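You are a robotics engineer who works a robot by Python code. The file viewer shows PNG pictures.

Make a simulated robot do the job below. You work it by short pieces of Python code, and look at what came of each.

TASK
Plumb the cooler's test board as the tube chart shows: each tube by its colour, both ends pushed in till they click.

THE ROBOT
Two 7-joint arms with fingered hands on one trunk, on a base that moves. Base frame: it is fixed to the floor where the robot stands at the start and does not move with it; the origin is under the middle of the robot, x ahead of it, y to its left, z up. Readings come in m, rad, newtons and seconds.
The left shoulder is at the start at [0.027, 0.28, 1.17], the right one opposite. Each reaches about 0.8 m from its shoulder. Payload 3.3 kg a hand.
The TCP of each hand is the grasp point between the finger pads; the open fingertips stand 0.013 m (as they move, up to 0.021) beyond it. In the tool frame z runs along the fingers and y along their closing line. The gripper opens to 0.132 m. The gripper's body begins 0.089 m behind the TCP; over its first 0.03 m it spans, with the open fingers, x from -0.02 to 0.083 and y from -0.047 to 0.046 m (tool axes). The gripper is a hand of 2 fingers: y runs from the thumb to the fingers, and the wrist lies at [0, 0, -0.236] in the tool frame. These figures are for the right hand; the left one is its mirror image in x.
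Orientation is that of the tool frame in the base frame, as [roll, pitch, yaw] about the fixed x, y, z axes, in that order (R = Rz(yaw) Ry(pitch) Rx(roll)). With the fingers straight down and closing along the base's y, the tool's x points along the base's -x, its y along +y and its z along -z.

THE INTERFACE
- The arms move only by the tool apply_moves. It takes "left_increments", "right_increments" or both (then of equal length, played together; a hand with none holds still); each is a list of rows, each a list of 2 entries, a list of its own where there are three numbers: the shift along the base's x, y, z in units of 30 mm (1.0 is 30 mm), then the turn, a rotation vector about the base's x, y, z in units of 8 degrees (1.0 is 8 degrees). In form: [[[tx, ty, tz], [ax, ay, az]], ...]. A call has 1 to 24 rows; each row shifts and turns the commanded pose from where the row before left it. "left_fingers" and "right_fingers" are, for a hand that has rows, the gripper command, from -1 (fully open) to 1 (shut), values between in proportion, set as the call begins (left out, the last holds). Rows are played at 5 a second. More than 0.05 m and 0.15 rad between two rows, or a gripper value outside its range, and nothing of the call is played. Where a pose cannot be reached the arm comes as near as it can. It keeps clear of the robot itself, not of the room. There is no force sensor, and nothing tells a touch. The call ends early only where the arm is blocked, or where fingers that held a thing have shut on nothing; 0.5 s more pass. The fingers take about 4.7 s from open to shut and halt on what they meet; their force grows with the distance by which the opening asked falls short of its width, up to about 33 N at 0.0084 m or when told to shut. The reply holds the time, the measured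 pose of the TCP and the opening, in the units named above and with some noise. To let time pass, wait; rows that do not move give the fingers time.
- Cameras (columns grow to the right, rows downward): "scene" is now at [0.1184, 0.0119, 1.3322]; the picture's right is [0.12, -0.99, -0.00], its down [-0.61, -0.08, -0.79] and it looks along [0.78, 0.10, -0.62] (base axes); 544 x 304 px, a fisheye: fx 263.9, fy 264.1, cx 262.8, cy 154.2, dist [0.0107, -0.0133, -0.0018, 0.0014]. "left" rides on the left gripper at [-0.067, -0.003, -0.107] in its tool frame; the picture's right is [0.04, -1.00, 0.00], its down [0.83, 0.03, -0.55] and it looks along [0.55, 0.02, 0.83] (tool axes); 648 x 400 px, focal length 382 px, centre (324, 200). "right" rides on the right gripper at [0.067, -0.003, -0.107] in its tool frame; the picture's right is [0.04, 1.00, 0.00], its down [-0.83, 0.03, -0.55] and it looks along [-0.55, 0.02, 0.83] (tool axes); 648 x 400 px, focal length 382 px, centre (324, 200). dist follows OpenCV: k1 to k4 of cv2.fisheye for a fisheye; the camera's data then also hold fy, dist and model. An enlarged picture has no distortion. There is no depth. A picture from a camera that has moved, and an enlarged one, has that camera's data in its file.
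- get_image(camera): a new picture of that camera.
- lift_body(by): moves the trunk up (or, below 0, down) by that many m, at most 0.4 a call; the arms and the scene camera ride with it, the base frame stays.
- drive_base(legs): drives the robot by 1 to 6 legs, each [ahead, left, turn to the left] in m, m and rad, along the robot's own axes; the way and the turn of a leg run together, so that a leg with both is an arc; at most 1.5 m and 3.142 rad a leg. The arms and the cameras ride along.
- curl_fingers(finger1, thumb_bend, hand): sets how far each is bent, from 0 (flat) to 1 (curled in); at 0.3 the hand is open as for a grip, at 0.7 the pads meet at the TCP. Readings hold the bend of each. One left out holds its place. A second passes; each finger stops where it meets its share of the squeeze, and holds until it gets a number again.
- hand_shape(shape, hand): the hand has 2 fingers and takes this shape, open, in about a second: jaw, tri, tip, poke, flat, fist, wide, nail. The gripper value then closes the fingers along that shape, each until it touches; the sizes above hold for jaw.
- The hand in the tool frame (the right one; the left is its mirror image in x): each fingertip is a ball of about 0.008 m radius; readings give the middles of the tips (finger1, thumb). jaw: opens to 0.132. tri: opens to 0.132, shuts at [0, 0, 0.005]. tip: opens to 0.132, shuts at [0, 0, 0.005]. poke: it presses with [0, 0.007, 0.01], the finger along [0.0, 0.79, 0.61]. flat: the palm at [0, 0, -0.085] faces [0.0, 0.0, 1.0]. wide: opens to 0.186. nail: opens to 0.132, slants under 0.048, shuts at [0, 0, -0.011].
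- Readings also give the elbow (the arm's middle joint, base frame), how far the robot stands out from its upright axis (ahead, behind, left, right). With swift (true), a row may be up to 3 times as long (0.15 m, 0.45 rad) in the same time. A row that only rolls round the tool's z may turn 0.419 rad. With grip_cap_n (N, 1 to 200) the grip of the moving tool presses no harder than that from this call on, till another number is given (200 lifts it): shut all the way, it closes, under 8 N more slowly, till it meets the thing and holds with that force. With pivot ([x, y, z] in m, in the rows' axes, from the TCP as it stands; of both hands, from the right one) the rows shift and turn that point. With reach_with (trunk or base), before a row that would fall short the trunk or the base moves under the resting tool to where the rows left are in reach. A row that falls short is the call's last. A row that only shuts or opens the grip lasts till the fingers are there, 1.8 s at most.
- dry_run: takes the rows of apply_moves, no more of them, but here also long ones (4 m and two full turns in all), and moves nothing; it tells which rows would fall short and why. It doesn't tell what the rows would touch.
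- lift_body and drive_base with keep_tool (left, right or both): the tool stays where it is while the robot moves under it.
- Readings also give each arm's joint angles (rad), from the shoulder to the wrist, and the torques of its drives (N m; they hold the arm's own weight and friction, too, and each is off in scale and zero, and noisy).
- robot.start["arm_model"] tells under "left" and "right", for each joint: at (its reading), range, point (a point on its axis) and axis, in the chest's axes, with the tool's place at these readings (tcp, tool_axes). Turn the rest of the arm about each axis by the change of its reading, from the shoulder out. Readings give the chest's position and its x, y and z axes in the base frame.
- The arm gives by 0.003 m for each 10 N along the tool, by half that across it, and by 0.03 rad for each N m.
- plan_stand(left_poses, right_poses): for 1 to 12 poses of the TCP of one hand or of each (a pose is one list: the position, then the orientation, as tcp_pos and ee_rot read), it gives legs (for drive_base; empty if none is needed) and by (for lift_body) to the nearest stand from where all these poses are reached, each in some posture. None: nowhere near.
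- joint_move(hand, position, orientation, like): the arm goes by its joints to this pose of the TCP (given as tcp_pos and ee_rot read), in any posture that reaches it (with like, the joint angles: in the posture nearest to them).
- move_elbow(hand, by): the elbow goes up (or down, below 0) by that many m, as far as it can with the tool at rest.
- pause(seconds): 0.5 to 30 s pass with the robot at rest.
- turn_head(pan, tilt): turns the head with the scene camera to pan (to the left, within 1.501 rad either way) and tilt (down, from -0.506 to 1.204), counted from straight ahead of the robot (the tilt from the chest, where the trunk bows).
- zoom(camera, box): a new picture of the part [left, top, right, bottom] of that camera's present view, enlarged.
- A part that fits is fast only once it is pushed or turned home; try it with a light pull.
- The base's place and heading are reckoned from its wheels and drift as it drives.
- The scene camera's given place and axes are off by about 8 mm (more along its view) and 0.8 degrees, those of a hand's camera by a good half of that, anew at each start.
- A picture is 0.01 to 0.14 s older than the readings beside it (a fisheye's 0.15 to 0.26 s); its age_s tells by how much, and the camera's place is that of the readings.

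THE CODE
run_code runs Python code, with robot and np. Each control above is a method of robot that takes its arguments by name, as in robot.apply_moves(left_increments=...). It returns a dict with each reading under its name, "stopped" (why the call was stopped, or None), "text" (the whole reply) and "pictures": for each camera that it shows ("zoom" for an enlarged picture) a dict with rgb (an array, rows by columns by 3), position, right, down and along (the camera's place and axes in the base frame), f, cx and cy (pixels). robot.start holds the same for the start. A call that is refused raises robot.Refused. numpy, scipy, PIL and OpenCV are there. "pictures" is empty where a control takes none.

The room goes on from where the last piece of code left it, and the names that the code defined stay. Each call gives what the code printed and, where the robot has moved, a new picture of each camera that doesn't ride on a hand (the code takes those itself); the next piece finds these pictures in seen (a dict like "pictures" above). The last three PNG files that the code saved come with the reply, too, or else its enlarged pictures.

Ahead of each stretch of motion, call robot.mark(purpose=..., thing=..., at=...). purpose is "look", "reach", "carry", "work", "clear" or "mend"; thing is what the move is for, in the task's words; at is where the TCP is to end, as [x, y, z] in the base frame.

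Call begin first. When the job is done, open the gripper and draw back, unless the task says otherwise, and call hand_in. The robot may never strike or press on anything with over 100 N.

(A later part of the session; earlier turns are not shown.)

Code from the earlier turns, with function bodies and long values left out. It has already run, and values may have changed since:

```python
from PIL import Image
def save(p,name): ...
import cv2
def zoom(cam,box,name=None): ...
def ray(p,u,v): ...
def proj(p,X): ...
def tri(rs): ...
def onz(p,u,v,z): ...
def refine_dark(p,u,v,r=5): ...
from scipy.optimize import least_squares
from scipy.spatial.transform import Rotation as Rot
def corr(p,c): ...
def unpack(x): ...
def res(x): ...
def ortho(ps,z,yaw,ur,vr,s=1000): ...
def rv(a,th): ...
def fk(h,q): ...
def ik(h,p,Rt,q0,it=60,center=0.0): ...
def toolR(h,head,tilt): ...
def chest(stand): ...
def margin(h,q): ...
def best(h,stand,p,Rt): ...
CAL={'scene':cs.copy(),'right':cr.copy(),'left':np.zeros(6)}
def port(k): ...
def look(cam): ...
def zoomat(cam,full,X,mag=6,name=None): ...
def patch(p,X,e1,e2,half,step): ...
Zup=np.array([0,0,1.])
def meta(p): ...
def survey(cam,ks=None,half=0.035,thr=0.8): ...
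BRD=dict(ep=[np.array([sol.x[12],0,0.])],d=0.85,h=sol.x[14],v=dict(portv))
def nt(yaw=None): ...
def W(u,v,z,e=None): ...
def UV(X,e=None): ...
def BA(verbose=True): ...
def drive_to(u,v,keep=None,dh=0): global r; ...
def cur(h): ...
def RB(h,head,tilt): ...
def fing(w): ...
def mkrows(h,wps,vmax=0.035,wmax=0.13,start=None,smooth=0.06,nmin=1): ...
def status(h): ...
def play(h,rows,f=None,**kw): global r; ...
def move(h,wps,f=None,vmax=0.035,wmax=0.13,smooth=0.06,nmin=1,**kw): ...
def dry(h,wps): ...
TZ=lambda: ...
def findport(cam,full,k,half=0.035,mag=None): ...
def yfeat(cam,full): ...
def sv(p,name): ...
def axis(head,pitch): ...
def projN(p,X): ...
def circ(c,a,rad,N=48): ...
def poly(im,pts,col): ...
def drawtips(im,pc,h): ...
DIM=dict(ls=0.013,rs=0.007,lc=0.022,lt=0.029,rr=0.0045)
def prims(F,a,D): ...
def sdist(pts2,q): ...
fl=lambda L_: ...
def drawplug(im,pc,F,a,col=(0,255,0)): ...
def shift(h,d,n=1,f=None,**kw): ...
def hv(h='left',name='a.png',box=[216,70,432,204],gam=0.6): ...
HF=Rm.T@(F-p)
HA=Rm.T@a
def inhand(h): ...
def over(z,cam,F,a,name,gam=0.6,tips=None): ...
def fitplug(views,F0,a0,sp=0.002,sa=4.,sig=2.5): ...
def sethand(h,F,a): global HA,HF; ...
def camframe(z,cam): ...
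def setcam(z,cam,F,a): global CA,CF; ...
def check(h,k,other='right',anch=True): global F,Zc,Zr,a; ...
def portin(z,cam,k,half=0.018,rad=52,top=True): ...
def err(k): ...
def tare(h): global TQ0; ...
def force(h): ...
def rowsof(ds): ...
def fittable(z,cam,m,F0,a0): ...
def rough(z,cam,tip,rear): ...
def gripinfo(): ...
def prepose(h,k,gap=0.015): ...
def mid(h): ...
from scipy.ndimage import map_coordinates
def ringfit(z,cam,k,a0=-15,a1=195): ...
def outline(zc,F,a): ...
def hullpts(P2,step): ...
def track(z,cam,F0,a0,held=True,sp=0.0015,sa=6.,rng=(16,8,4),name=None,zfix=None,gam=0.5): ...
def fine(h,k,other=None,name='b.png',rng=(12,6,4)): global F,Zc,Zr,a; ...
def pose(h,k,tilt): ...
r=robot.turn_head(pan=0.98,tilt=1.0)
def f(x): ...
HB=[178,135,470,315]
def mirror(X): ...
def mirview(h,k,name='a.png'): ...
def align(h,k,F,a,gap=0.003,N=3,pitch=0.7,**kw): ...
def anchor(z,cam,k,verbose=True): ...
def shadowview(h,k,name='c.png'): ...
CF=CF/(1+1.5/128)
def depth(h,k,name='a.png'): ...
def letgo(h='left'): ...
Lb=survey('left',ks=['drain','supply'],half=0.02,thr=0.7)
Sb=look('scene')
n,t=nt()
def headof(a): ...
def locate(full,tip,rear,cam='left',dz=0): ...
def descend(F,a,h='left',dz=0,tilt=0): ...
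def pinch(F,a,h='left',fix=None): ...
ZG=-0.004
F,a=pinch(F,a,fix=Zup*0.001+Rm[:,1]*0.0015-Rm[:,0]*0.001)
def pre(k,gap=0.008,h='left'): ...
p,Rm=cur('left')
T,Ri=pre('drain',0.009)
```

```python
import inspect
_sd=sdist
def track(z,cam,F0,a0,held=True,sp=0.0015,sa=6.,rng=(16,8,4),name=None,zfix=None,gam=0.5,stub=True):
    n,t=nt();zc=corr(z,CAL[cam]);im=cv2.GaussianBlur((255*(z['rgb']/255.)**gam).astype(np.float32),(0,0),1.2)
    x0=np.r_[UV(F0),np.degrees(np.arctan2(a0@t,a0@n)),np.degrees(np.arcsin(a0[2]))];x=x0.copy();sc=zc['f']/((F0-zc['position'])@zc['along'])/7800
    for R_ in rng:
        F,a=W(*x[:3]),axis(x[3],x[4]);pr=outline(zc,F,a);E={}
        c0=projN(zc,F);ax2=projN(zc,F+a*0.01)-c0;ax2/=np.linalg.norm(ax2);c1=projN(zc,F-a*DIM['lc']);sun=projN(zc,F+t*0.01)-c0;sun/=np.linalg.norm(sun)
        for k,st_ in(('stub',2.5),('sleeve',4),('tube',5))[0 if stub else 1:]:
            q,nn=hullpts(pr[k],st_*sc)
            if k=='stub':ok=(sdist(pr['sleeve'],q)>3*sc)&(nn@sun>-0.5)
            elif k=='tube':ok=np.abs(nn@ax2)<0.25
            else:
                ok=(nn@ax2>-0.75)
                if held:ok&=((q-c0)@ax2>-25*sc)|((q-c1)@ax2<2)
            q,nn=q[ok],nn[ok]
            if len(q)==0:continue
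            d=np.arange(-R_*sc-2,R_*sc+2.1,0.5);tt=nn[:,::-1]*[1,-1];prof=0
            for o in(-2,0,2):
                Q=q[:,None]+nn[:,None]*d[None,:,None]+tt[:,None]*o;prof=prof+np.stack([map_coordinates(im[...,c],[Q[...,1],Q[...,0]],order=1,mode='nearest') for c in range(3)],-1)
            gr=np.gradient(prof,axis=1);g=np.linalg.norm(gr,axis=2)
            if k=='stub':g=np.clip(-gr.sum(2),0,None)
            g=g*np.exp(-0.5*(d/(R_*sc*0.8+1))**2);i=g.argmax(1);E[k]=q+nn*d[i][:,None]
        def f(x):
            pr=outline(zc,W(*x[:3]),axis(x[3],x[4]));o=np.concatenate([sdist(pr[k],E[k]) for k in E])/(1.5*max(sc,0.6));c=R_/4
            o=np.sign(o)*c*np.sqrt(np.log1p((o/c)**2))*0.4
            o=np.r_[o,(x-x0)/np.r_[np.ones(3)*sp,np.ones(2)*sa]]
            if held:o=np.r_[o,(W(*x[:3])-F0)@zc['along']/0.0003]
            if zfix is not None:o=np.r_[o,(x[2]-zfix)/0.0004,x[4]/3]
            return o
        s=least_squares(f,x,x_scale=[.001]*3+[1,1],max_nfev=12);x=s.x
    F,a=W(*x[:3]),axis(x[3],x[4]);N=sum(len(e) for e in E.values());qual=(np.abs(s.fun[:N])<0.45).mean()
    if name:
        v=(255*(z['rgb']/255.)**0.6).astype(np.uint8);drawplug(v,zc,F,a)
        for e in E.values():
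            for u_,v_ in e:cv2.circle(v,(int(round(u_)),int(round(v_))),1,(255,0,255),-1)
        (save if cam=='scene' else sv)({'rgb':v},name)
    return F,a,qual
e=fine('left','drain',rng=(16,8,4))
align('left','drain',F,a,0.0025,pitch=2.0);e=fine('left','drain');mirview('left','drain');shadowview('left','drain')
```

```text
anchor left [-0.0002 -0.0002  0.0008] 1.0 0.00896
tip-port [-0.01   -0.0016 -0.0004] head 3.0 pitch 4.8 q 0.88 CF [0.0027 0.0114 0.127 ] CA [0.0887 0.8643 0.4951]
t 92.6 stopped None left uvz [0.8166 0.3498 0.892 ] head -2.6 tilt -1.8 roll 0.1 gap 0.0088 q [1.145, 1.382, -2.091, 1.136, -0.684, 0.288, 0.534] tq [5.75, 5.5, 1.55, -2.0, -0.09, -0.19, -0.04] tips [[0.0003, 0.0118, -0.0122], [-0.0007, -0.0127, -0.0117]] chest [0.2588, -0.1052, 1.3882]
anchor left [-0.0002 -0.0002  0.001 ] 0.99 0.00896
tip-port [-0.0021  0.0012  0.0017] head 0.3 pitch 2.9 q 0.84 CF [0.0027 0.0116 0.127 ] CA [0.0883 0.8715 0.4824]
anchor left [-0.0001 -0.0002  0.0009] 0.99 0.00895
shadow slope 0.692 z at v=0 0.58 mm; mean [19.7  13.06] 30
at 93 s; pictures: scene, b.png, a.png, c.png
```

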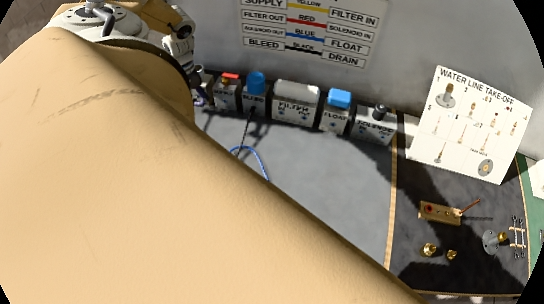

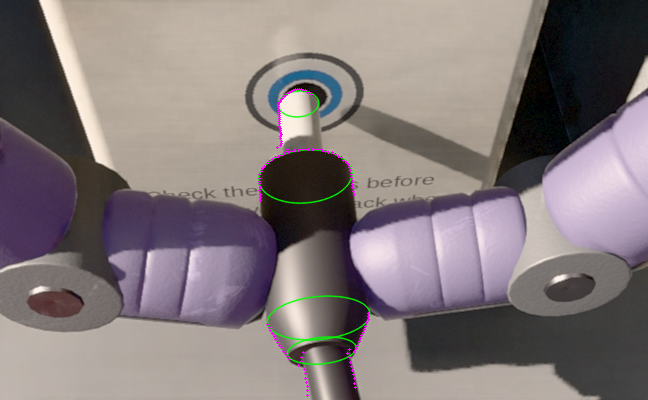

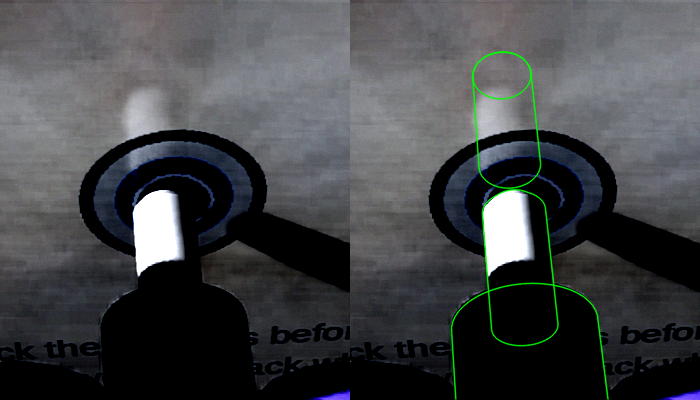

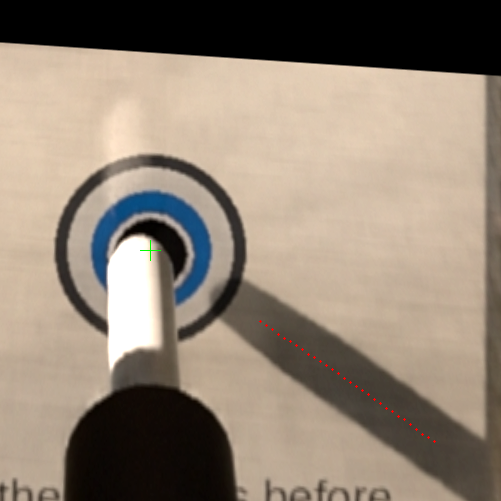

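```python
def enter(h,k,e,tol=0.00055):
    n,t=nt()
    for i in range(4):
        if np.hypot(e[1],e[2])<tol and e[0]>-0.0035:break
        play(h,rowsof([-0.85*(t*e[1]+Zup*e[2])+n*max(0,-e[0]-0.0016)]));e=fine(h,k)
    else:
        if np.hypot(e[1],e[2])>0.0008:print('not centred');return False
    robot.mark(purpose='work',thing=THING,at=(cur(h)[0]+n*(0.015-e[0])).tolist())
    tare(h);d=0.004-e[0];play(h,rowsof([n*d/3]*3));f=force(h);depth(h,k);return f
THING='black tube end into DRAIN'
enter('left','drain',e)
```

```text
t 93.3 stopped None left uvz [0.8184 0.3477 0.8906] head -2.6 tilt -1.8 roll 0.1 gap 0.0088 q [1.136, 1.374, -2.091, 1.126, -0.674, 0.293, 0.539] tq [5.2, 5.42, 1.14, -2.15, -0.09, -0.21, -0.02] tips [[0.0003, 0.0118, -0.0122], [-0.0007, -0.0127, -0.0117]] chest [0.2588, -0.1052, 1.3882]
anchor left [ 0.0002 -0.0006  0.0009] 1.0 0.00892
tip-port [-0.0013  0.0008 -0.0004] head 0.0 pitch 3.2 q 0.88 CF [0.0027 0.0116 0.1269] CA [0.0868 0.8739 0.4782]
t 94.0 stopped None left uvz [0.8178 0.3486 0.8918] head -2.6 tilt -1.8 roll 0.0 gap 0.0088 q [1.141, 1.377, -2.089, 1.134, -0.681, 0.286, 0.539] tq [5.65, 5.24, 1.5, -2.13, -0.13, -0.09, -0.07] tips [[0.0003, 0.0118, -0.0122], [-0.0007, -0.0127, -0.0117]] chest [0.2587, -0.1051, 1.3882]
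anchor left [ 0.0001 -0.0002  0.0001] 1.0 0.00892
tip-port [-0.0014 -0.0002  0.0007] head 0.2 pitch 3.3 q 0.84 CF [0.0027 0.0116 0.1269] CA [0.0879 0.8737 0.4784]
t 94.7 stopped None left uvz [0.8165 0.3486 0.8911] head -2.6 tilt -1.8 roll 0.1 gap 0.0088 q [1.136, 1.375, -2.089, 1.131, -0.674, 0.29, 0.541] tq [5.22, 4.93, 1.36, -2.23, -0.06, -0.12, -0.04] tips [[0.0003, 0.0118, -0.0122], [-0.0007, -0.0127, -0.0117]] chest [0.2587, -0.1051, 1.3882]
anchor left [0.0002 0.0001 0.001 ] 1.0 0.00891
tip-port [-0.002   0.0002 -0.0006] head 0.1 pitch 2.8 q 0.85 CF [0.0027 0.0115 0.1269] CA [0.0881 0.8704 0.4843]
t 96.2 stopped None left uvz [0.8187 0.348  0.8916] head -2.6 tilt -1.8 roll 0.1 gap 0.0088 q [1.136, 1.374, -2.089, 1.127, -0.675, 0.291, 0.539] tq [5.12, 4.76, 1.27, -2.51, -0.2, -0.05, -0.07] tips [[0.0003, 0.0118, -0.0122], [-0.0007, -0.0127, -0.0117]] chest [0.2587, -0.1051, 1.3882]
anchor left [-0.0007 -0.0009  0.0003] 1.0 0.00901
tip-port [-0.0015  0.0002 -0.0005] head 0.2 pitch 2.7 q 0.84 CF [0.0027 0.0115 0.1269] CA [0.0885 0.8699 0.4853]
t 97.4 stopped None left uvz [0.8225 0.348  0.8896] head -2.6 tilt -1.8 roll 0.1 gap 0.0088 q [1.134, 1.356, -2.089, 1.093, -0.679, 0.311, 0.534] tq [5.72, 4.78, 1.39, -2.91, 0.15, -0.23, -0.04] tips [[0.0003, 0.0118, -0.0122], [-0.0007, -0.0127, -0.0117]] chest [0.2586, -0.1051, 1.3882]
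force u,v,z [ 1.4  0.1 -0.4]
sleeve front - port (if no slip) [-0.0113  0.0001 -0.0013]
at 97 s; pictures: scene, b.png, a.png
```

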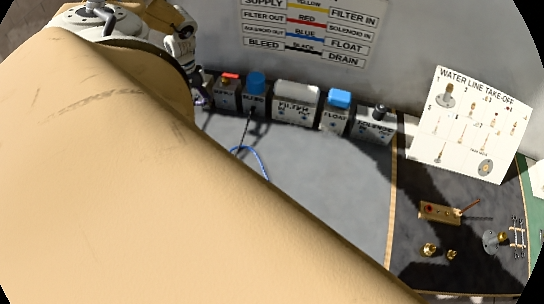

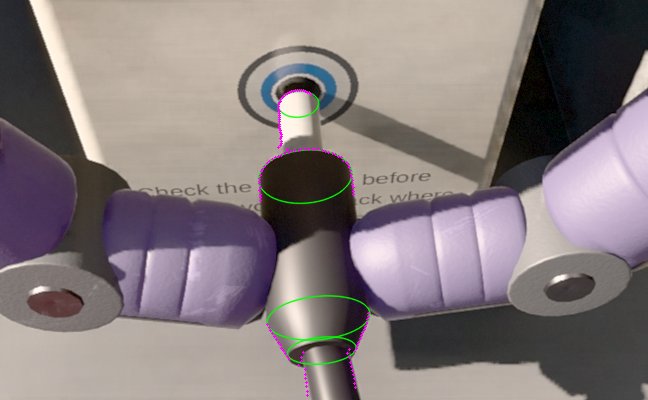

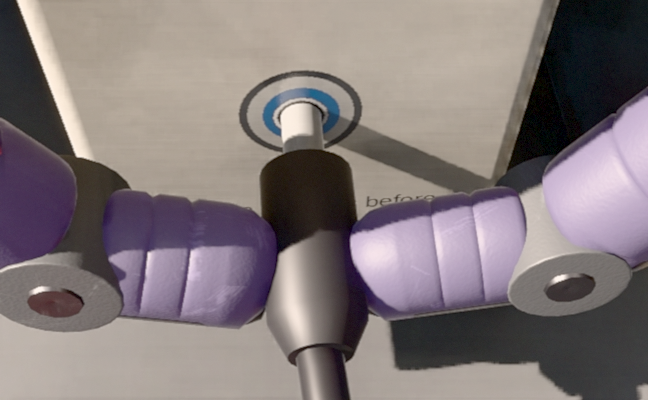

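```python
def home(h,k,left=0.0113):
    n,t=nt();d=left+0.007
    play(h,rowsof([n*d/6]*6),f=1.0,grip_cap_n=25);f=force(h);depth(h,k);hv(h,name='b.png',box=[280,215,388,282],gam=0.45)
    return f
def tug(h,k):
    n,t=nt();play(h,rowsof([-n*0.0039]*3));f=force(h);depth(h,k);hv(h,name='c.png',box=[280,215,388,282],gam=0.45)
home('left','drain');tug('left','drain')
```

```text
t 98.9 stopped None left uvz [0.8351 0.348  0.8921] head -2.4 tilt -2.3 roll -0.0 gap 0.008 q [1.122, 1.288, -2.094, 0.967, -0.691, 0.387, 0.518] tq [11.07, 4.18, 4.43, -6.1, 3.29, -1.58, -0.04] tips [[0.0003, 0.0118, -0.0122], [-0.0007, -0.0127, -0.0117]] chest [0.2548, -0.1049, 1.3878]
force u,v,z [13.7 -0.5  0.4]
sleeve front - port (if no slip) [ 0.0011  0.0002 -0.0009]
t 99.7 stopped None left uvz [0.8342 0.3483 0.8918] head -2.5 tilt -1.7 roll 0.1 gap 0.0079 q [1.134, 1.33, -2.082, 1.038, -0.691, 0.339, 0.52] tq [5.06, 5.23, 0.57, -0.54, -1.24, 0.72, -0.09] tips [[0.0003, 0.0118, -0.0122], [-0.0007, -0.0127, -0.0117]] chest [0.2604, -0.1039, 1.388]
force u,v,z [-4.8 -1.2  3.7]
sleeve front - port (if no slip) [-0.0003 -0.0002  0.    ]
at 100 s; pictures: scene, b.png, a.png, c.png
```

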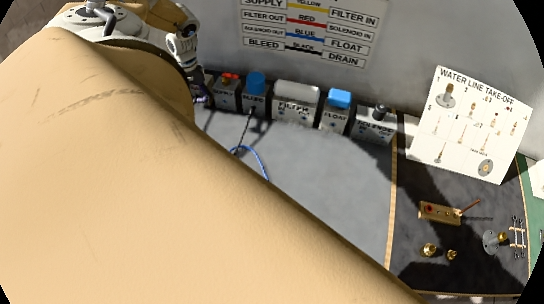

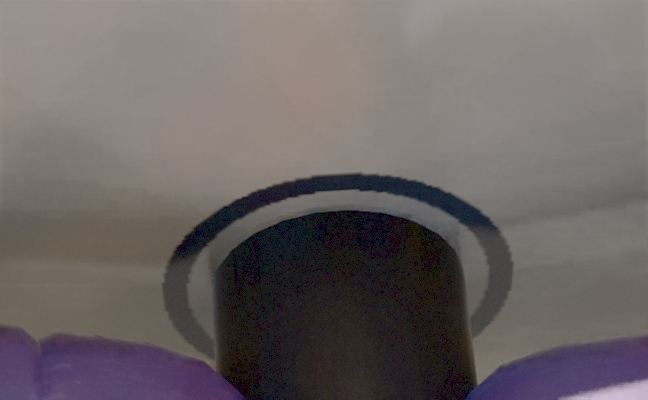

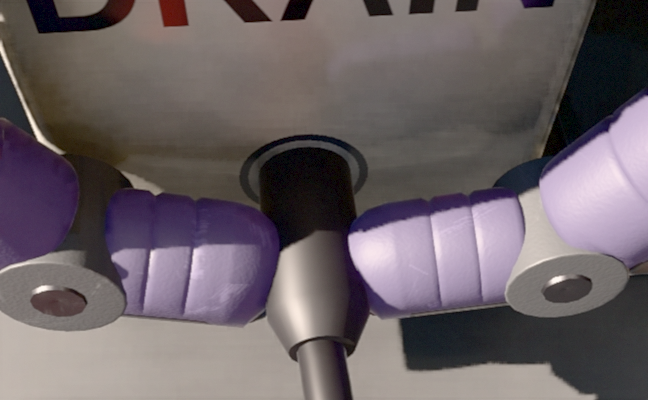

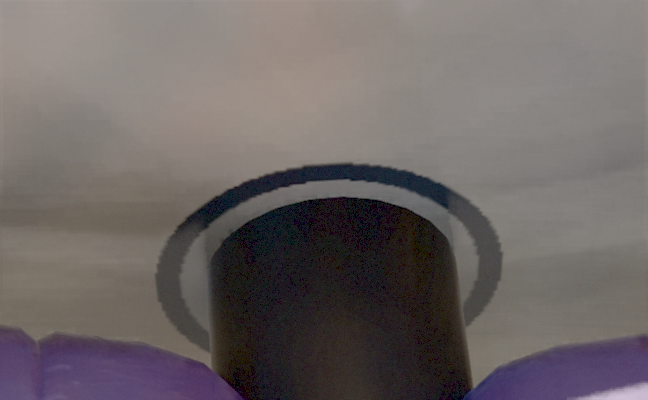

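```python
robot.mark(purpose='clear',thing='black tube',at=(cur('left')[0]-n*0.02+Zup*0.04).tolist())
letgo()
robot.mark(purpose='reach',thing='yellow tube',at=W(0.60,0.29,0.86).tolist())
p,Rm=cur('left');way=[(p-n*0.015+Zup*0.04,Rm),(W(0.74,0.32,1.0),RB('left',10,0)),(W(0.56,0.23,1.07),RB('left',35,-8))]
dry('left',way)
rows=rowsof([-n*0.003+Zup*0.008,-n*0.006+Zup*0.016]);rows+=mkrows('left',way[1:],start=(p-n*0.009+Zup*0.024,Rm))
play('left',rows)
Lb=look('left');sv(Lb,'a.png')
Image.fromarray(ortho([corr(Lb,CAL['left'])],0.868,BRD['ep'][-1][0],(0.40,0.95),(-0.15,0.55))).save('b.png')
```

```text
t 101.0 stopped None left uvz [0.8333 0.3477 0.8918] head -2.6 tilt -2.0 roll 0.1 gap 0.0294 q [1.133, 1.323, -2.082, 1.03, -0.695, 0.346, 0.518] tq [6.08, 5.42, 1.15, -2.25, -0.08, -0.03, -0.02] tips [[0.0001, 0.0217, -0.0109], [0.0006, -0.0226, -0.0124]] chest [0.258, -0.1039, 1.3875]
left hand would fall short: row 10, 11, 12 (row 10: joint 4 at its end (1 is at the shoulder); short by 0.007 m and 0.017 rad; the last pose is in reach with the trunk moved by -0.25 m; with reach_with the robot looks for a place from which the rows are in reach)
left fingertips at the last pose, as now bent (base frame): [[0.626, 0.065, 1.08], [0.611, 0.106, 1.081]]
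t 103.6 stopped None left uvz [0.6056 0.2542 1.0507] head 28.6 tilt -6.2 roll -0.1 gap 0.0295 q [1.018, 2.016, -1.468, 2.52, -1.134, -0.079, 1.649] tq [0.24, 4.84, 1.89, 0.18, 0.01, 0.12, -0.04] tips [[0.0001, 0.0217, -0.0109], [0.0006, -0.0226, -0.0124]] chest [0.2571, -0.1046, 1.3872]
at 104 s; pictures: scene, a.png, b.png
```

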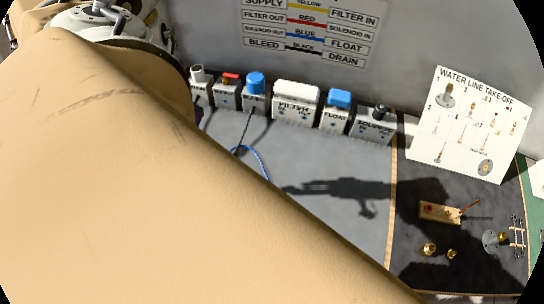

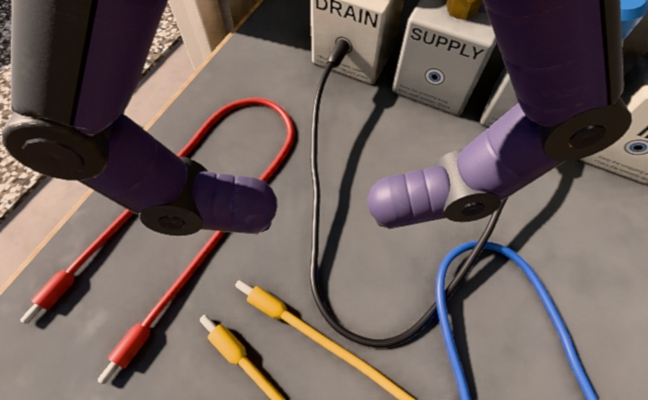

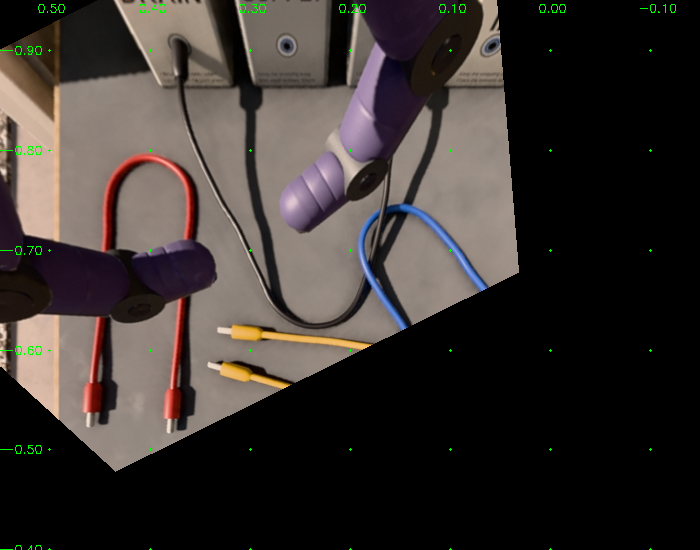

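```python
print(r['text'][-400:])
Fy1,ay1=locate(Lb,(204,318),(242,361));Fr2,ar2=locate(Lb,(103,380),(146,325));Fr1,ar1=locate(Lb,(25,320),(69,273));Fy2,ay2=locate(Lb,(239,285),(283,314))
c=(Fy1-ay1*0.012+Fy2-ay2*0.012)/2;hs=(headof(ay1)+headof(ay2))/2-90;c=c-axis(hs+90,0)*0.006;c[2]=TZ()+ZG+0.003;print(UV(c),hs)
Rs_=RB('left',hs,0);way=[(c+Zup*0.04,Rs_),(c,Rs_),(c-n*0.036,Rs_),(c-n*0.03+Zup*0.04,Rs_),(Fy2+Zup*0.03,RB('left',84,0)),(Fy2-Zup*0.01,RB('left',84,0)),(W(0.72,0.15,0.95),RB('left',30,0)),(W(0.81,0.073,0.89),RB('left',0,0))]
dry('left',way)
```

```text
right_elbow: [0.1507, -0.357, 1.6497]
left joints allow a turn about the tool's z of: [4.538, -1.396]
trunk travel left (down, up): [-0.67, 0.091]
robot x, y, heading: [0.2528, -0.1057, -0.929]
stands out: [0.416, 0.288, 0.621, 0.335]
chest position: [0.2571, -0.1046, 1.3872]
chest axes: [[0.5998, -0.8002, -0.0032], [0.8002, 0.5998, -0.0018], [0.0033, -0.0015, 1.0]]
head pan, tilt: [0.977, 1.002]
plug [0.5656 0.3214 0.8697] 74.0 0.5 0.88
plug [0.5163 0.3728 0.8697] 175.8 -0.0 0.93
plug [0.5224 0.4524 0.8697] 175.4 -0.4 0.93
plug [0.6022 0.3112 0.8696] 84.1 0.5 0.84
[0.5805 0.2987 0.8615] -10.954842749515521
every row is in reach
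left fingertips at the last pose, as now bent (base frame): [[0.814, -0.152, 0.902], [0.825, -0.11, 0.902]]
at 104 s; pictures: scene, c.png
```

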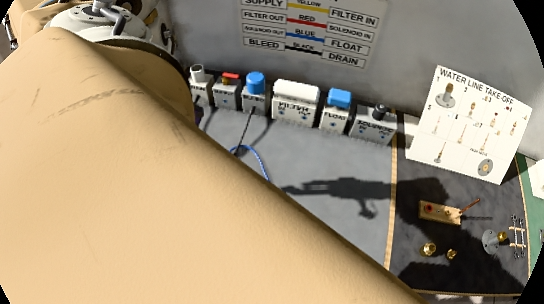

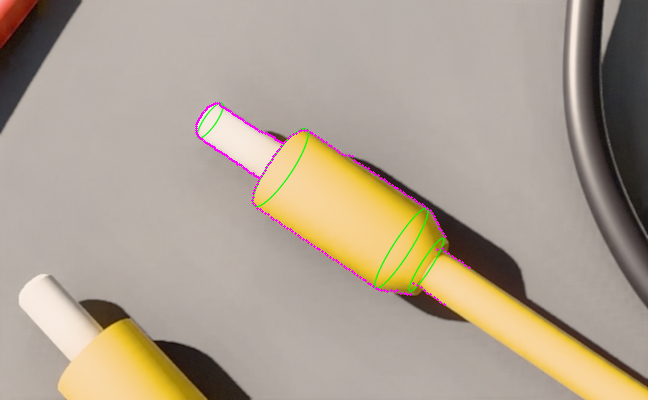

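```python
robot.mark(purpose='reach',thing='yellow tube',at=c.tolist())
move('left',[(c+Zup*0.06,Rs_),(c+Zup*0.016,Rs_)],vmax=0.028)
z=zoom('left',[60,60,590,386]);zc=corr(z,CAL['left']);im=z['rgb'].copy();drawplug(im,zc,Fy1,ay1);drawplug(im,zc,Fy2,ay2);sv({'rgb':im},'a.png');print(UV(c))
```

```text
t 105.8 stopped None left uvz [0.5804 0.2988 0.8772] head -11.1 tilt -0.1 roll 0.1 gap 0.0295 q [0.805, 1.585, -2.276, 2.077, -0.11, -0.494, 0.525] tq [0.75, 6.46, -0.4, 1.35, -0.14, -0.01, 0.01] tips [[0.0001, 0.0217, -0.0109], [0.0006, -0.0226, -0.0124]] chest [0.2578, -0.1047, 1.3887]
[0.5805 0.2987 0.8615]
at 106 s; pictures: scene, a.png
```

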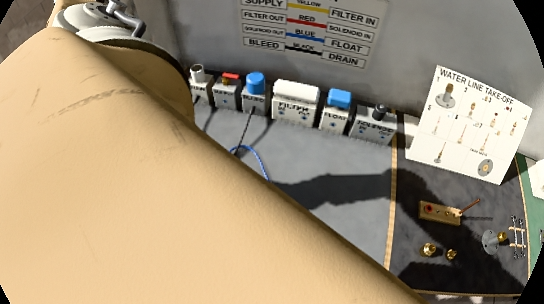

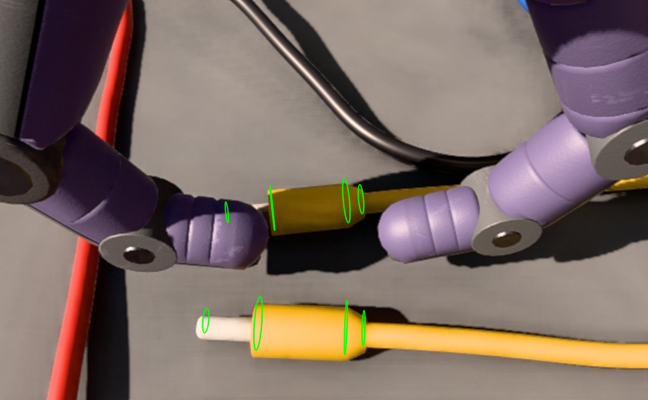

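```python
p,Rm=cur('left');c2=c-axis(hs+90,0)*0.016-n*0.001
robot.mark(purpose='work',thing='yellow tube',at=(c2-n*0.04).tolist())
rows=rowsof([(c2-p)*[1,1,0]*0.8,(c2-p)*[.2,.2,.45],(c2-p)*[0,0,.55],-n*0.004,-n*0.008,-n*0.01,-n*0.01,-n*0.008,n*0.003+Zup*0.004,n*0.004+Zup*0.016])
p1=c2-n*0.033+Zup*0.02;Rg=RB('left',headof(ay2),0);G=Fy2-ay2*0.010;G[2]=TZ()+0.03
rows2=mkrows('left',[(p1+Zup*0.025+n*0.01,RB('left',10,0)),(G,Rg)],start=(p1,Rm))
play('left',rows)
robot.mark(purpose='reach',thing='yellow tube',at=(Fy2-ay2*0.0165-Zup*0.011).tolist())
play('left',rows2)
Lb=look('left');sv(Lb,'a.png')
def topview(ps,z,ur,vr,s=1000,name='b.png'):
    e=BRD['ep'][-1];o=W(0,0,0);qs=[]
    for p_ in ps:
        q=dict(p_);q['position']=p_['position']-o;qs.append(q)
    Image.fromarray(ortho(qs,z,e[0],ur,vr,s)).save(name)
topview([corr(Lb,CAL['left'])],0.868,(0.50,0.70),(0.22,0.42),3000)
```

```text
t 108.4 stopped None left uvz [0.5425 0.2838 0.8813] head -11.1 tilt -0.1 roll 0.1 gap 0.0295 q [0.534, 1.534, -2.122, 2.178, 0.024, -0.639, 0.487] tq [0.7, 7.13, -1.22, 1.96, -0.11, 0.01, 0.0] tips [[0.0001, 0.0217, -0.0109], [0.0006, -0.0226, -0.0124]] chest [0.2578, -0.1049, 1.3891]
t 111.6 stopped None left uvz [0.6012 0.2982 0.8935] head 84.3 tilt 0.3 roll 0.1 gap 0.0295 q [0.595, 1.649, -1.941, 2.094, -0.25, -0.45, 2.224] tq [1.05, 7.53, 0.05, 1.12, -0.13, 0.06, 0.02] tips [[0.0001, 0.0217, -0.0109], [0.0006, -0.0226, -0.0124]] chest [0.258, -0.1048, 1.3891]
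at 112 s; pictures: scene, a.png, b.png
```

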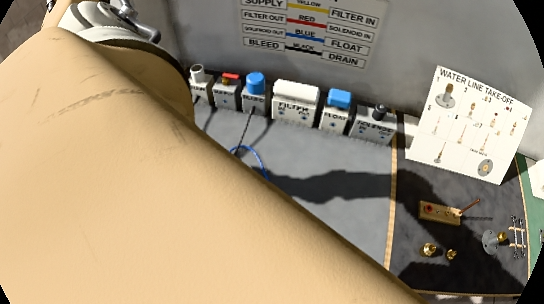

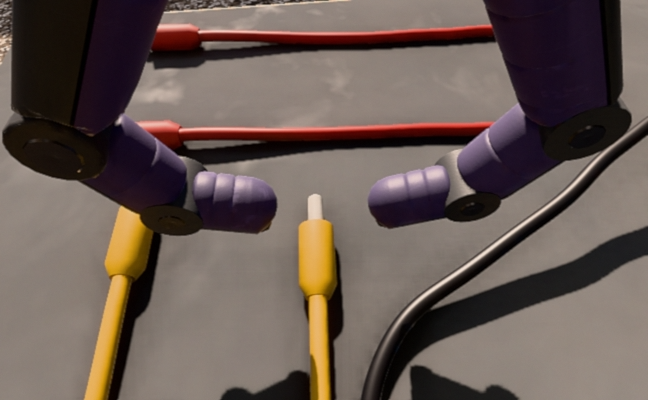

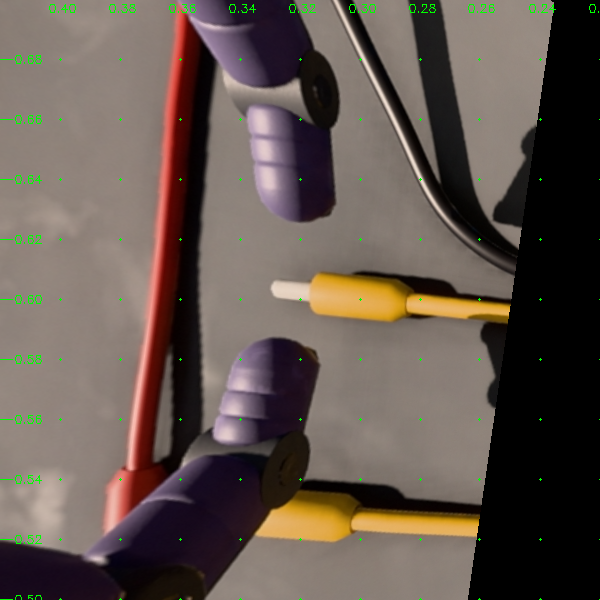

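```python
def descend(F,a,h='left',dz=0,ahead=0,via=0.03):
    hd=headof(a);Rg=RB(h,hd,0);a0=axis(hd,0);G=F-a*0.0165;G[2]=TZ()+ZG+dz;G2=G+a0*ahead
    w=([(G2+Zup*via,Rg)] if via else [])+[(G2+Zup*0.004,Rg)]
    rows=mkrows(h,w,0.016,0.11)+rowsof([-Zup*0.0025-a0*ahead*0.4,-Zup*0.0015-a0*ahead*0.6]);tare(h);play(h,rows);force(h)
    z=zoom(h,HB);F,a,ql=track(z,h,F,a,held=False,sp=0.003,zfix=F[2],name='b.png',rng=(24,10,4));sethand(h,F,a);print('in tool',HF,HA,round(ql,2));return F,a
F,a=locate(Lb,(314,197),(318,295))
F,a=descend(F,a,ahead=0.008,via=0)
```

```text
plug [0.6022 0.3119 0.8698] 84.0 0.8 0.83
t 112.6 stopped None left uvz [0.5989 0.2966 0.8596] head 84.0 tilt 0.2 roll 0.1 gap 0.0292 q [0.548, 1.525, -1.976, 1.983, -0.157, -0.452, 2.229] tq [1.67, 8.26, -0.3, 1.63, -0.08, -0.06, 0.01] tips [[0.0001, 0.0217, -0.0109], [0.0006, -0.0226, -0.0124]] chest [0.258, -0.105, 1.3891]
force u,v,z [0.2 0.2 4.6]
in tool [ 0.0149  0.0011 -0.0102] [ 1.     -0.0007 -0.0081] 0.88
at 113 s; pictures: scene, c.png, b.png
```

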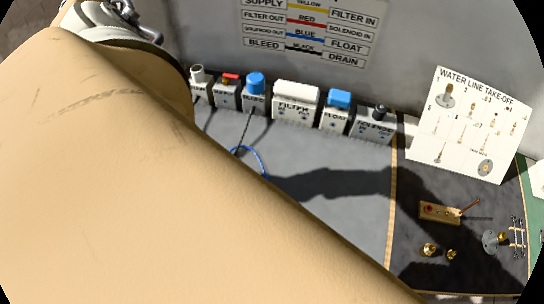

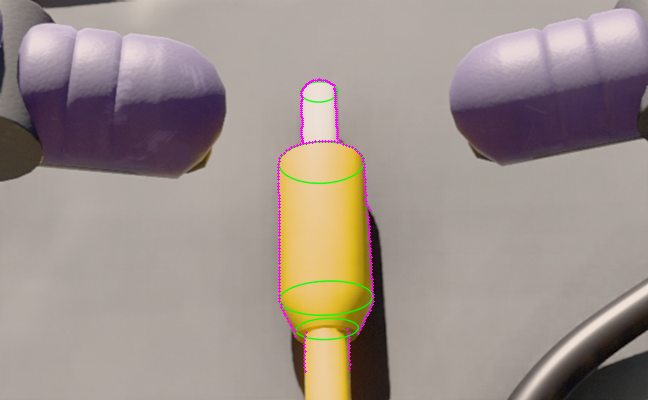

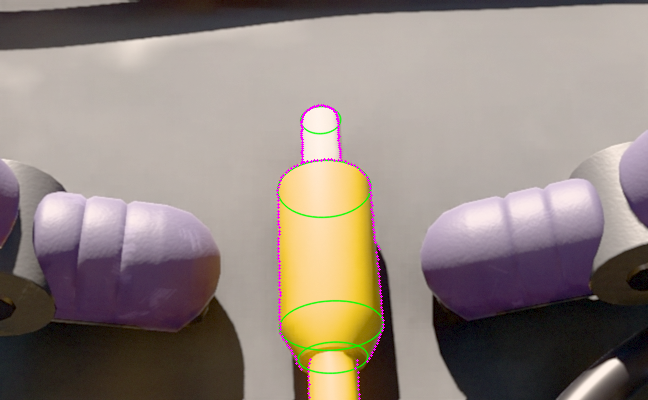

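```python
p,Rm=cur('left');F,a=pinch(F,a,fix=-Zup*0.001-Rm[:,0]*0.0015+Rm[:,1]*0.0007)
robot.mark(purpose='carry',thing='yellow tube',at=(port('fin')-n*0.017-Zup*0.011).tolist())
play('left',rowsof([Zup*0.005,Zup*0.008]));p,Rm=cur('left');T,Ri=pre('fin',0.008)
ok=move('left',[(p+Zup*0.05+n*0.01-t*0.005,RB('left',80,0)),(W(0.70,0.225,0.945),RB('left',50,0)),(W(0.765,0.10,0.935),RB('left',10,0)),(T-n*0.022+Zup*0.006,Ri),(T,Ri)],vmax=0.022,wmax=0.11,f=1.0,grip_cap_n=15,smooth=0.04)
Lb=look('left');sv(Lb,'c.png')
if ok:e=fine('left','fin',rng=(20,8,4));mirview('left','fin')
```

```text
t 113.4 stopped None left uvz [0.6006 0.2967 0.86  ] head 84.0 tilt 0.2 roll 0.1 gap 0.0283 q [0.552, 1.524, -1.974, 1.983, -0.162, -0.454, 2.232] tq [1.8, 8.01, -0.03, 1.6, 0.03, 0.08, -0.02] tips [[0.0001, 0.0217, -0.0109], [-0.001, -0.0205, -0.011]] chest [0.2579, -0.1049, 1.3891]
t 115.1 stopped None left uvz [0.6007 0.2967 0.8596] head 84.0 tilt 0.2 roll 0.1 gap 0.0106 q [0.55, 1.522, -1.974, 1.981, -0.162, -0.454, 2.232] tq [1.06, 8.39, -0.44, 1.53, -0.04, 0.05, -0.05] tips [[-0.0001, 0.0106, -0.0111], [0.0001, -0.0148, -0.0121]] chest [0.258, -0.105, 1.3891]
in tool [ 0.0156 -0.0007 -0.011 ] [ 1.      0.0079 -0.0014] 0.76 [0.0025 0.0108 0.1284] [0.0337 0.8303 0.5563]
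t 116.0 stopped None left uvz [0.6015 0.2964 0.8705] head 84.0 tilt 0.2 roll 0.1 gap 0.01 q [0.562, 1.562, -1.958, 2.023, -0.192, -0.459, 2.231] tq [1.15, 8.61, -0.26, 1.74, -0.08, -0.06, 0.01] tips [[-0.0001, 0.0106, -0.0111], [0.0001, -0.0148, -0.0121]] chest [0.258, -0.1049, 1.3891]
t 120.2 stopped None left uvz [0.8091 0.071  0.8894] head -0.2 tilt 0.3 roll -0.1 gap 0.0088 q [1.072, 0.927, -1.592, 1.325, -1.077, -0.19, 1.025] tq [11.13, 3.59, 3.28, 0.29, 0.08, -0.15, 0.02] tips [[0.0, 0.0116, -0.0112], [0.0004, -0.0134, -0.0119]] chest [0.2579, -0.1057, 1.3885]
anchor left [0.0005 0.0007 0.0004] 1.0 0.00889
tip-port [-0.0094  0.     -0.0019] head -0.8 pitch 4.1 q 0.97 CF [0.0025 0.0114 0.1283] CA [0.0315 0.8647 0.5013]
anchor left [0.0006 0.0007 0.0004] 1.0 0.00889
at 120 s; pictures: scene, c.png, b.png, a.png
```

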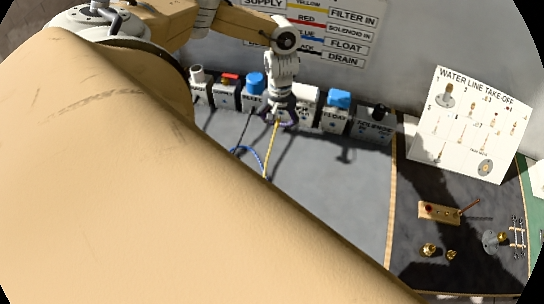

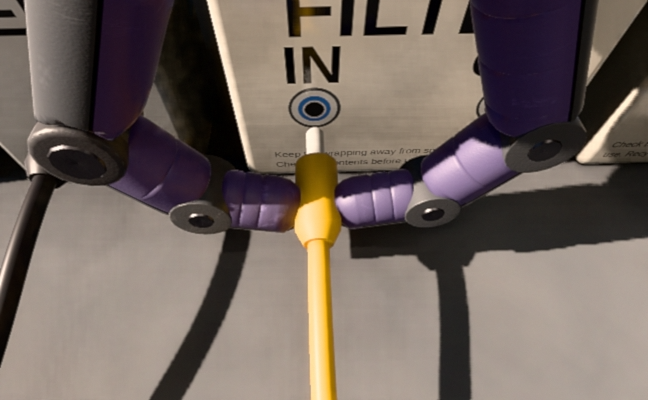

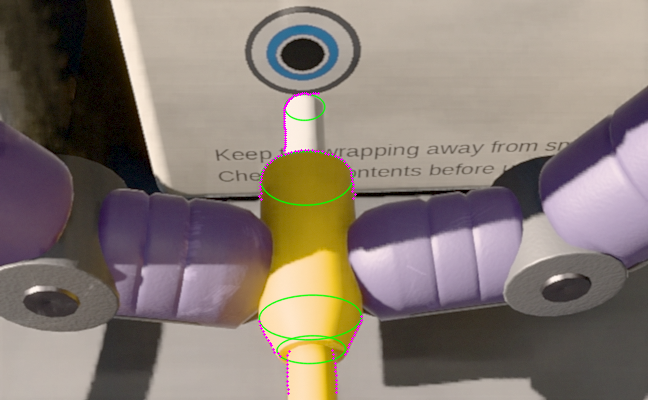

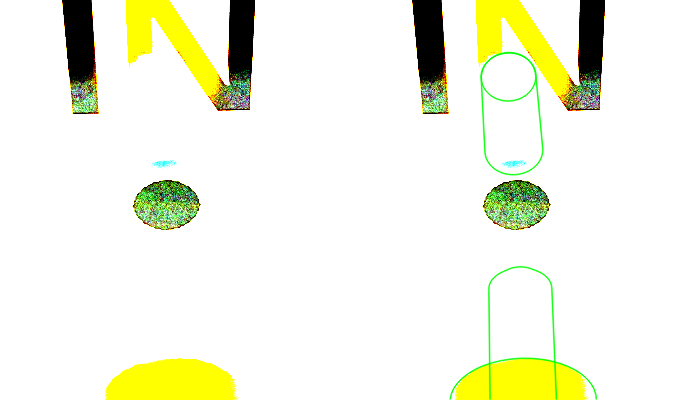

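```python
align('left','fin',F,a,0.0022,pitch=2.5);e=fine('left','fin');shadowview('left','fin')
```

```text
t 121.3 stopped None left uvz [0.8165 0.0718 0.8943] head 0.7 tilt -1.4 roll 0.1 gap 0.0088 q [1.094, 0.904, -1.588, 1.241, -1.11, -0.129, 0.993] tq [11.54, 2.74, 2.99, -0.16, -0.03, -0.01, -0.07] tips [[0.0, 0.0116, -0.0112], [0.0004, -0.0134, -0.0119]] chest [0.2579, -0.1058, 1.3885]
anchor left [0.0001 0.0005 0.0004] 1.0 0.00893
tip-port [-0.0012  0.0006  0.0017] head 0.2 pitch 2.3 q 0.99 CF [0.0025 0.0114 0.1282] CA [0.0312 0.8645 0.5017]
shadow slope 0.704 z at v=0 1.41 mm; mean [19.7  12.46] 30
at 122 s; pictures: scene, b.png, c.png
```

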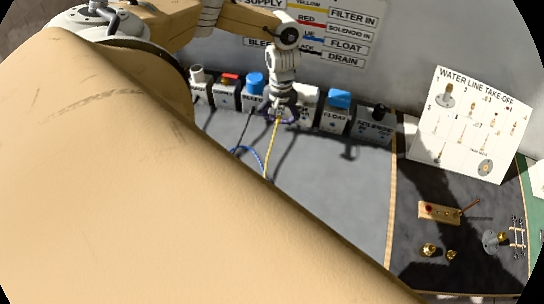

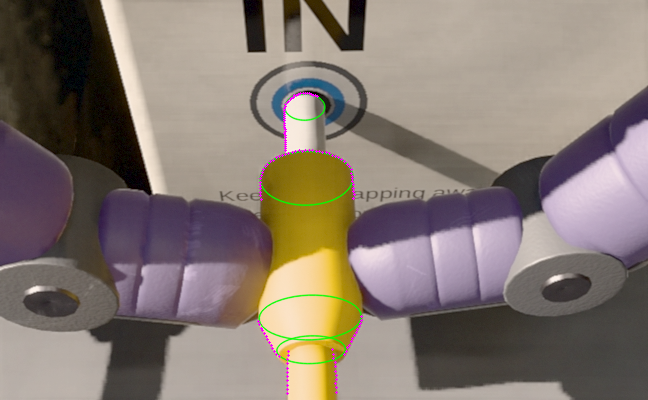

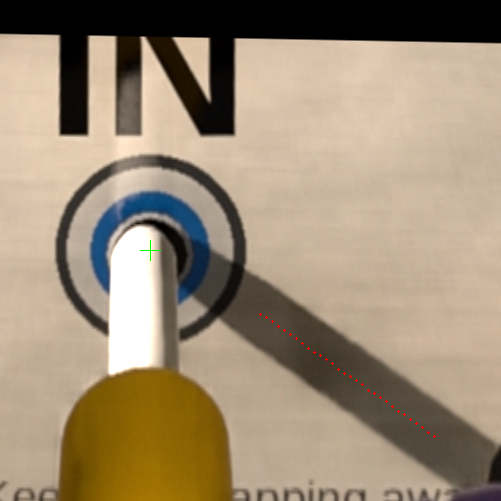

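```python
def enter(h,k,e,tol=0.0007):
    n,t=nt()
    for i in range(5):
        if np.hypot(e[1],e[2])<tol and e[0]>-0.0035:break
        play(h,rowsof([-(0.75*t*e[1]+0.55*Zup*e[2])+n*max(0,-e[0]-0.0018)]));e=fine(h,k)
    else:
        if np.hypot(e[1],e[2])>0.0008:print('not centred');return False
    robot.mark(purpose='work',thing=THING,at=(cur(h)[0]+n*(0.015-e[0])).tolist())
    tare(h);d=0.004-e[0];play(h,rowsof([n*d/3]*3));f=force(h);depth(h,k);return f
THING='yellow tube end into FILTER IN'
enter('left','fin',e)
```

```text
t 122.0 stopped None left uvz [0.8165 0.0721 0.8924] head 0.7 tilt -1.4 roll 0.1 gap 0.0088 q [1.093, 0.901, -1.59, 1.232, -1.107, -0.127, 0.991] tq [11.62, 2.63, 3.03, -0.03, 0.02, -0.05, -0.02] tips [[0.0, 0.0116, -0.0112], [0.0004, -0.0134, -0.0119]] chest [0.2578, -0.1058, 1.3885]
anchor left [-0.0002 -0.0001 -0.0007] 1.0 0.00896
tip-port [-0.0008  0.0003  0.0009] head 0.1 pitch 2.6 q 1.0 CF [0.0025 0.0114 0.1281] CA [0.0304 0.867  0.4975]
t 122.5 stopped None left uvz [0.8164 0.0721 0.8924] head 0.7 tilt -1.4 roll 0.1 gap 0.0088 q [1.093, 0.901, -1.59, 1.234, -1.107, -0.129, 0.991] tq [12.0, 3.26, 3.11, -0.01, -0.03, -0.07, -0.02] tips [[0.0, 0.0116, -0.0112], [0.0004, -0.0134, -0.0119]] chest [0.2578, -0.1058, 1.3885]
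anchor left [-0.0002 -0.0001 -0.0007] 1.0 0.00896
tip-port [-0.0009  0.0004  0.001 ] head 0.2 pitch 2.6 q 1.0 CF [0.0025 0.0114 0.1279] CA [0.0319 0.8664 0.4984]
t 123.2 stopped None left uvz [0.818  0.0706 0.8917] head 0.7 tilt -1.4 roll 0.1 gap 0.0088 q [1.093, 0.897, -1.59, 1.227, -1.107, -0.127, 0.988] tq [12.26, 2.32, 3.06, -0.28, -0.13, 0.01, -0.05] tips [[0.0, 0.0116, -0.0112], [0.0004, -0.0134, -0.0119]] chest [0.2578, -0.1058, 1.3885]
anchor left [-0.002   0.0006  0.0008] 1.0 0.00915
tip-port [-0.0006 -0.0002  0.0006] head 0.2 pitch 2.2 q 1.0 CF [0.0025 0.0114 0.1278] CA [0.0312 0.8644 0.5019]
t 124.4 stopped None left uvz [0.8216 0.0705 0.8915] head 0.7 tilt -1.4 roll 0.1 gap 0.0088 q [1.094, 0.885, -1.593, 1.194, -1.105, -0.115, 0.97] tq [12.98, 2.29, 3.31, -0.43, 0.38, -0.15, -0.08] tips [[0.0, 0.0116, -0.0112], [0.0004, -0.0134, -0.0119]] chest [0.2576, -0.1056, 1.3885]
force u,v,z [ 1.5 -0.9 -0.8]
sleeve front - port (if no slip) [-0.0113 -0.0004 -0.0012]
at 124 s; pictures: scene, b.png, a.png
```

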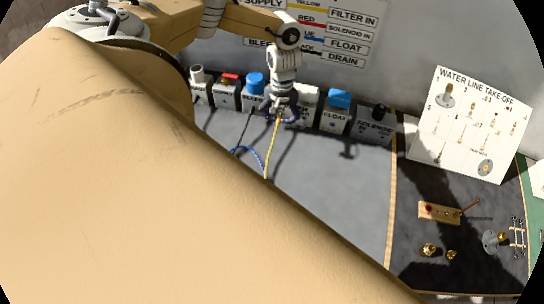

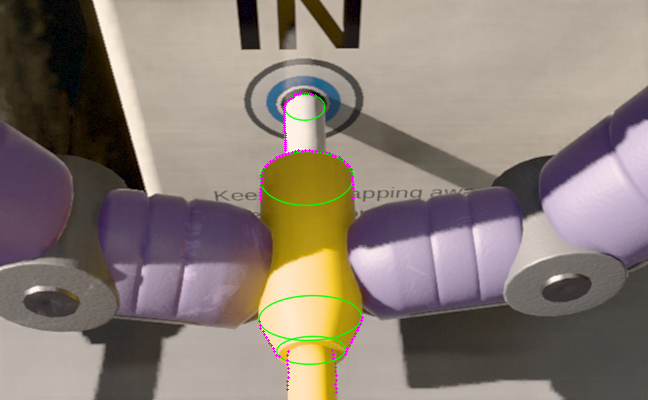

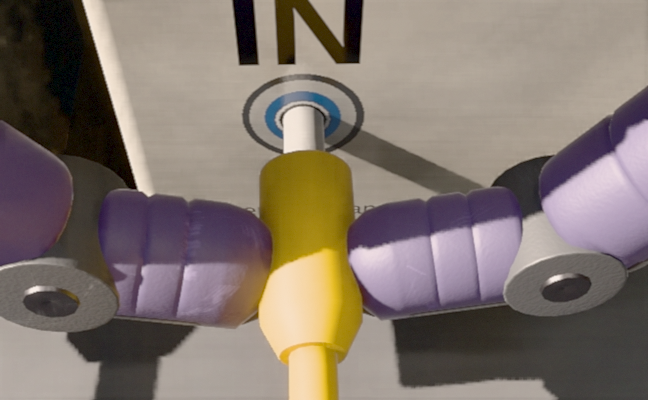

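```python
home('left','fin');tug('left','fin')
```

```text
t 125.9 stopped None left uvz [0.8363 0.0711 0.892 ] head 0.6 tilt -1.4 roll -0.2 gap 0.0078 q [1.112, 0.841, -1.607, 1.068, -1.107, -0.065, 0.897] tq [18.61, 5.23, 4.57, -4.16, 3.22, -2.66, -0.06] tips [[-0.0009, 0.01, -0.0125], [0.0009, -0.013, -0.0123]] chest [0.254, -0.1048, 1.3893]
force u,v,z [15.9 -1.  -1.9]
sleeve front - port (if no slip) [ 0.0014  0.0003 -0.0009]
t 126.7 stopped None left uvz [0.8338 0.0709 0.8918] head 0.8 tilt -1.0 roll -0.0 gap 0.0077 q [1.105, 0.867, -1.592, 1.138, -1.107, -0.099, 0.937] tq [10.43, 0.84, 3.13, 1.97, -0.6, 1.14, 0.0] tips [[-0.0009, 0.01, -0.0125], [0.0009, -0.013, -0.0123]] chest [0.2595, -0.1062, 1.3891]
force u,v,z [-4.9 -1.8 -0.2]
sleeve front - port (if no slip) [-0.0002 -0.0002 -0.0007]
at 127 s; pictures: scene, b.png, a.png, c.png
```

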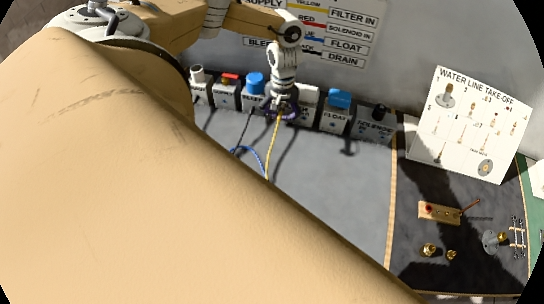

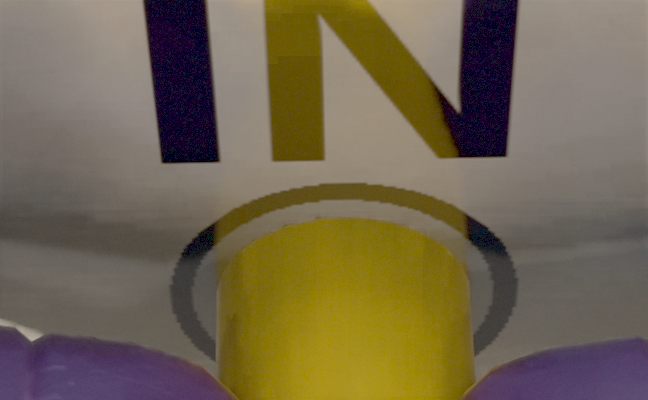

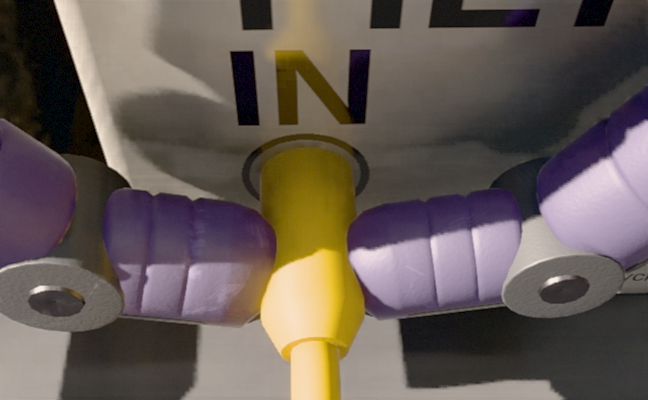

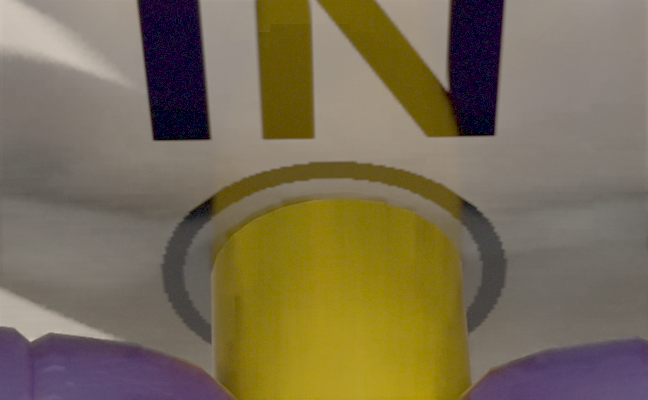

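```python
def dryrows(h,rows):
    k=int(np.ceil(len(rows)/24));R2=[]
    for i in range(0,len(rows),k):
        ch=rows[i:i+k];Rr=Rot.identity()
        for c_ in ch:Rr=Rot.from_rotvec(np.radians(8)*np.array(c_[1]))*Rr
        R2.append([np.sum([c_[0] for c_ in ch],0).tolist(),(Rr.as_rotvec()/np.radians(8)).tolist()])
    tx=robot.dry_run(**{h+'_increments':R2})['text'];ok=tx.startswith('every row')
    if not ok:print(tx)
    return ok
def leave(way,h='left'):
    n,t=nt();p,Rm=cur(h);rows=rowsof([-n*0.003+Zup*0.008,-n*0.006+Zup*0.016])+mkrows(h,way,start=(p-n*0.009+Zup*0.024,Rm))
    return dryrows(h,rows) and play(h,rows)
def go(way,h='left',f=None,vmax=0.03,wmax=0.125,smooth=0.05,**kw):
    rows=mkrows(h,way,vmax,wmax,smooth=smooth);return dryrows(h,rows) and play(h,rows,f,**kw)
robot.mark(purpose='clear',thing='yellow tube',at=(cur('left')[0]-n*0.02+Zup*0.04).tolist())
letgo()
robot.mark(purpose='reach',thing='yellow tube',at=W(0.53,0.3,0.86).tolist())
leave([(W(0.74,0.08,0.985),RB('left',20,0)),(W(0.57,0.10,1.02),RB('left',72,0))])
Lb=look('left');sv(Lb,'a.png');topview([corr(Lb,CAL['left'])],0.868,(0.40,0.90),(-0.05,0.55),1200)
```

```text
t 127.9 stopped None left uvz [0.8325 0.0715 0.891 ] head 0.9 tilt -1.4 roll -0.0 gap 0.0273 q [1.105, 0.862, -1.593, 1.126, -1.108, -0.091, 0.929] tq [11.94, 3.23, 2.92, 0.14, -0.08, -0.04, -0.02] tips [[0.0003, 0.0219, -0.0112], [-0.0003, -0.0227, -0.012]] chest [0.2587, -0.1071, 1.3882]
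left hand would fall short: row 12, 13, 14 (row 12: joint 4, 7 at its end (1 is at the shoulder); short by 0.02 m and 0.105 rad; the last pose is in reach with the trunk moved by 0.05 m; with reach_with the robot looks for a place from which the rows are in reach)
left fingertips at the last pose, as now bent (base frame): [[0.612, -0.057, 1.032], [0.575, -0.033, 1.032]]
at 128 s; pictures: scene, a.png, b.png
```

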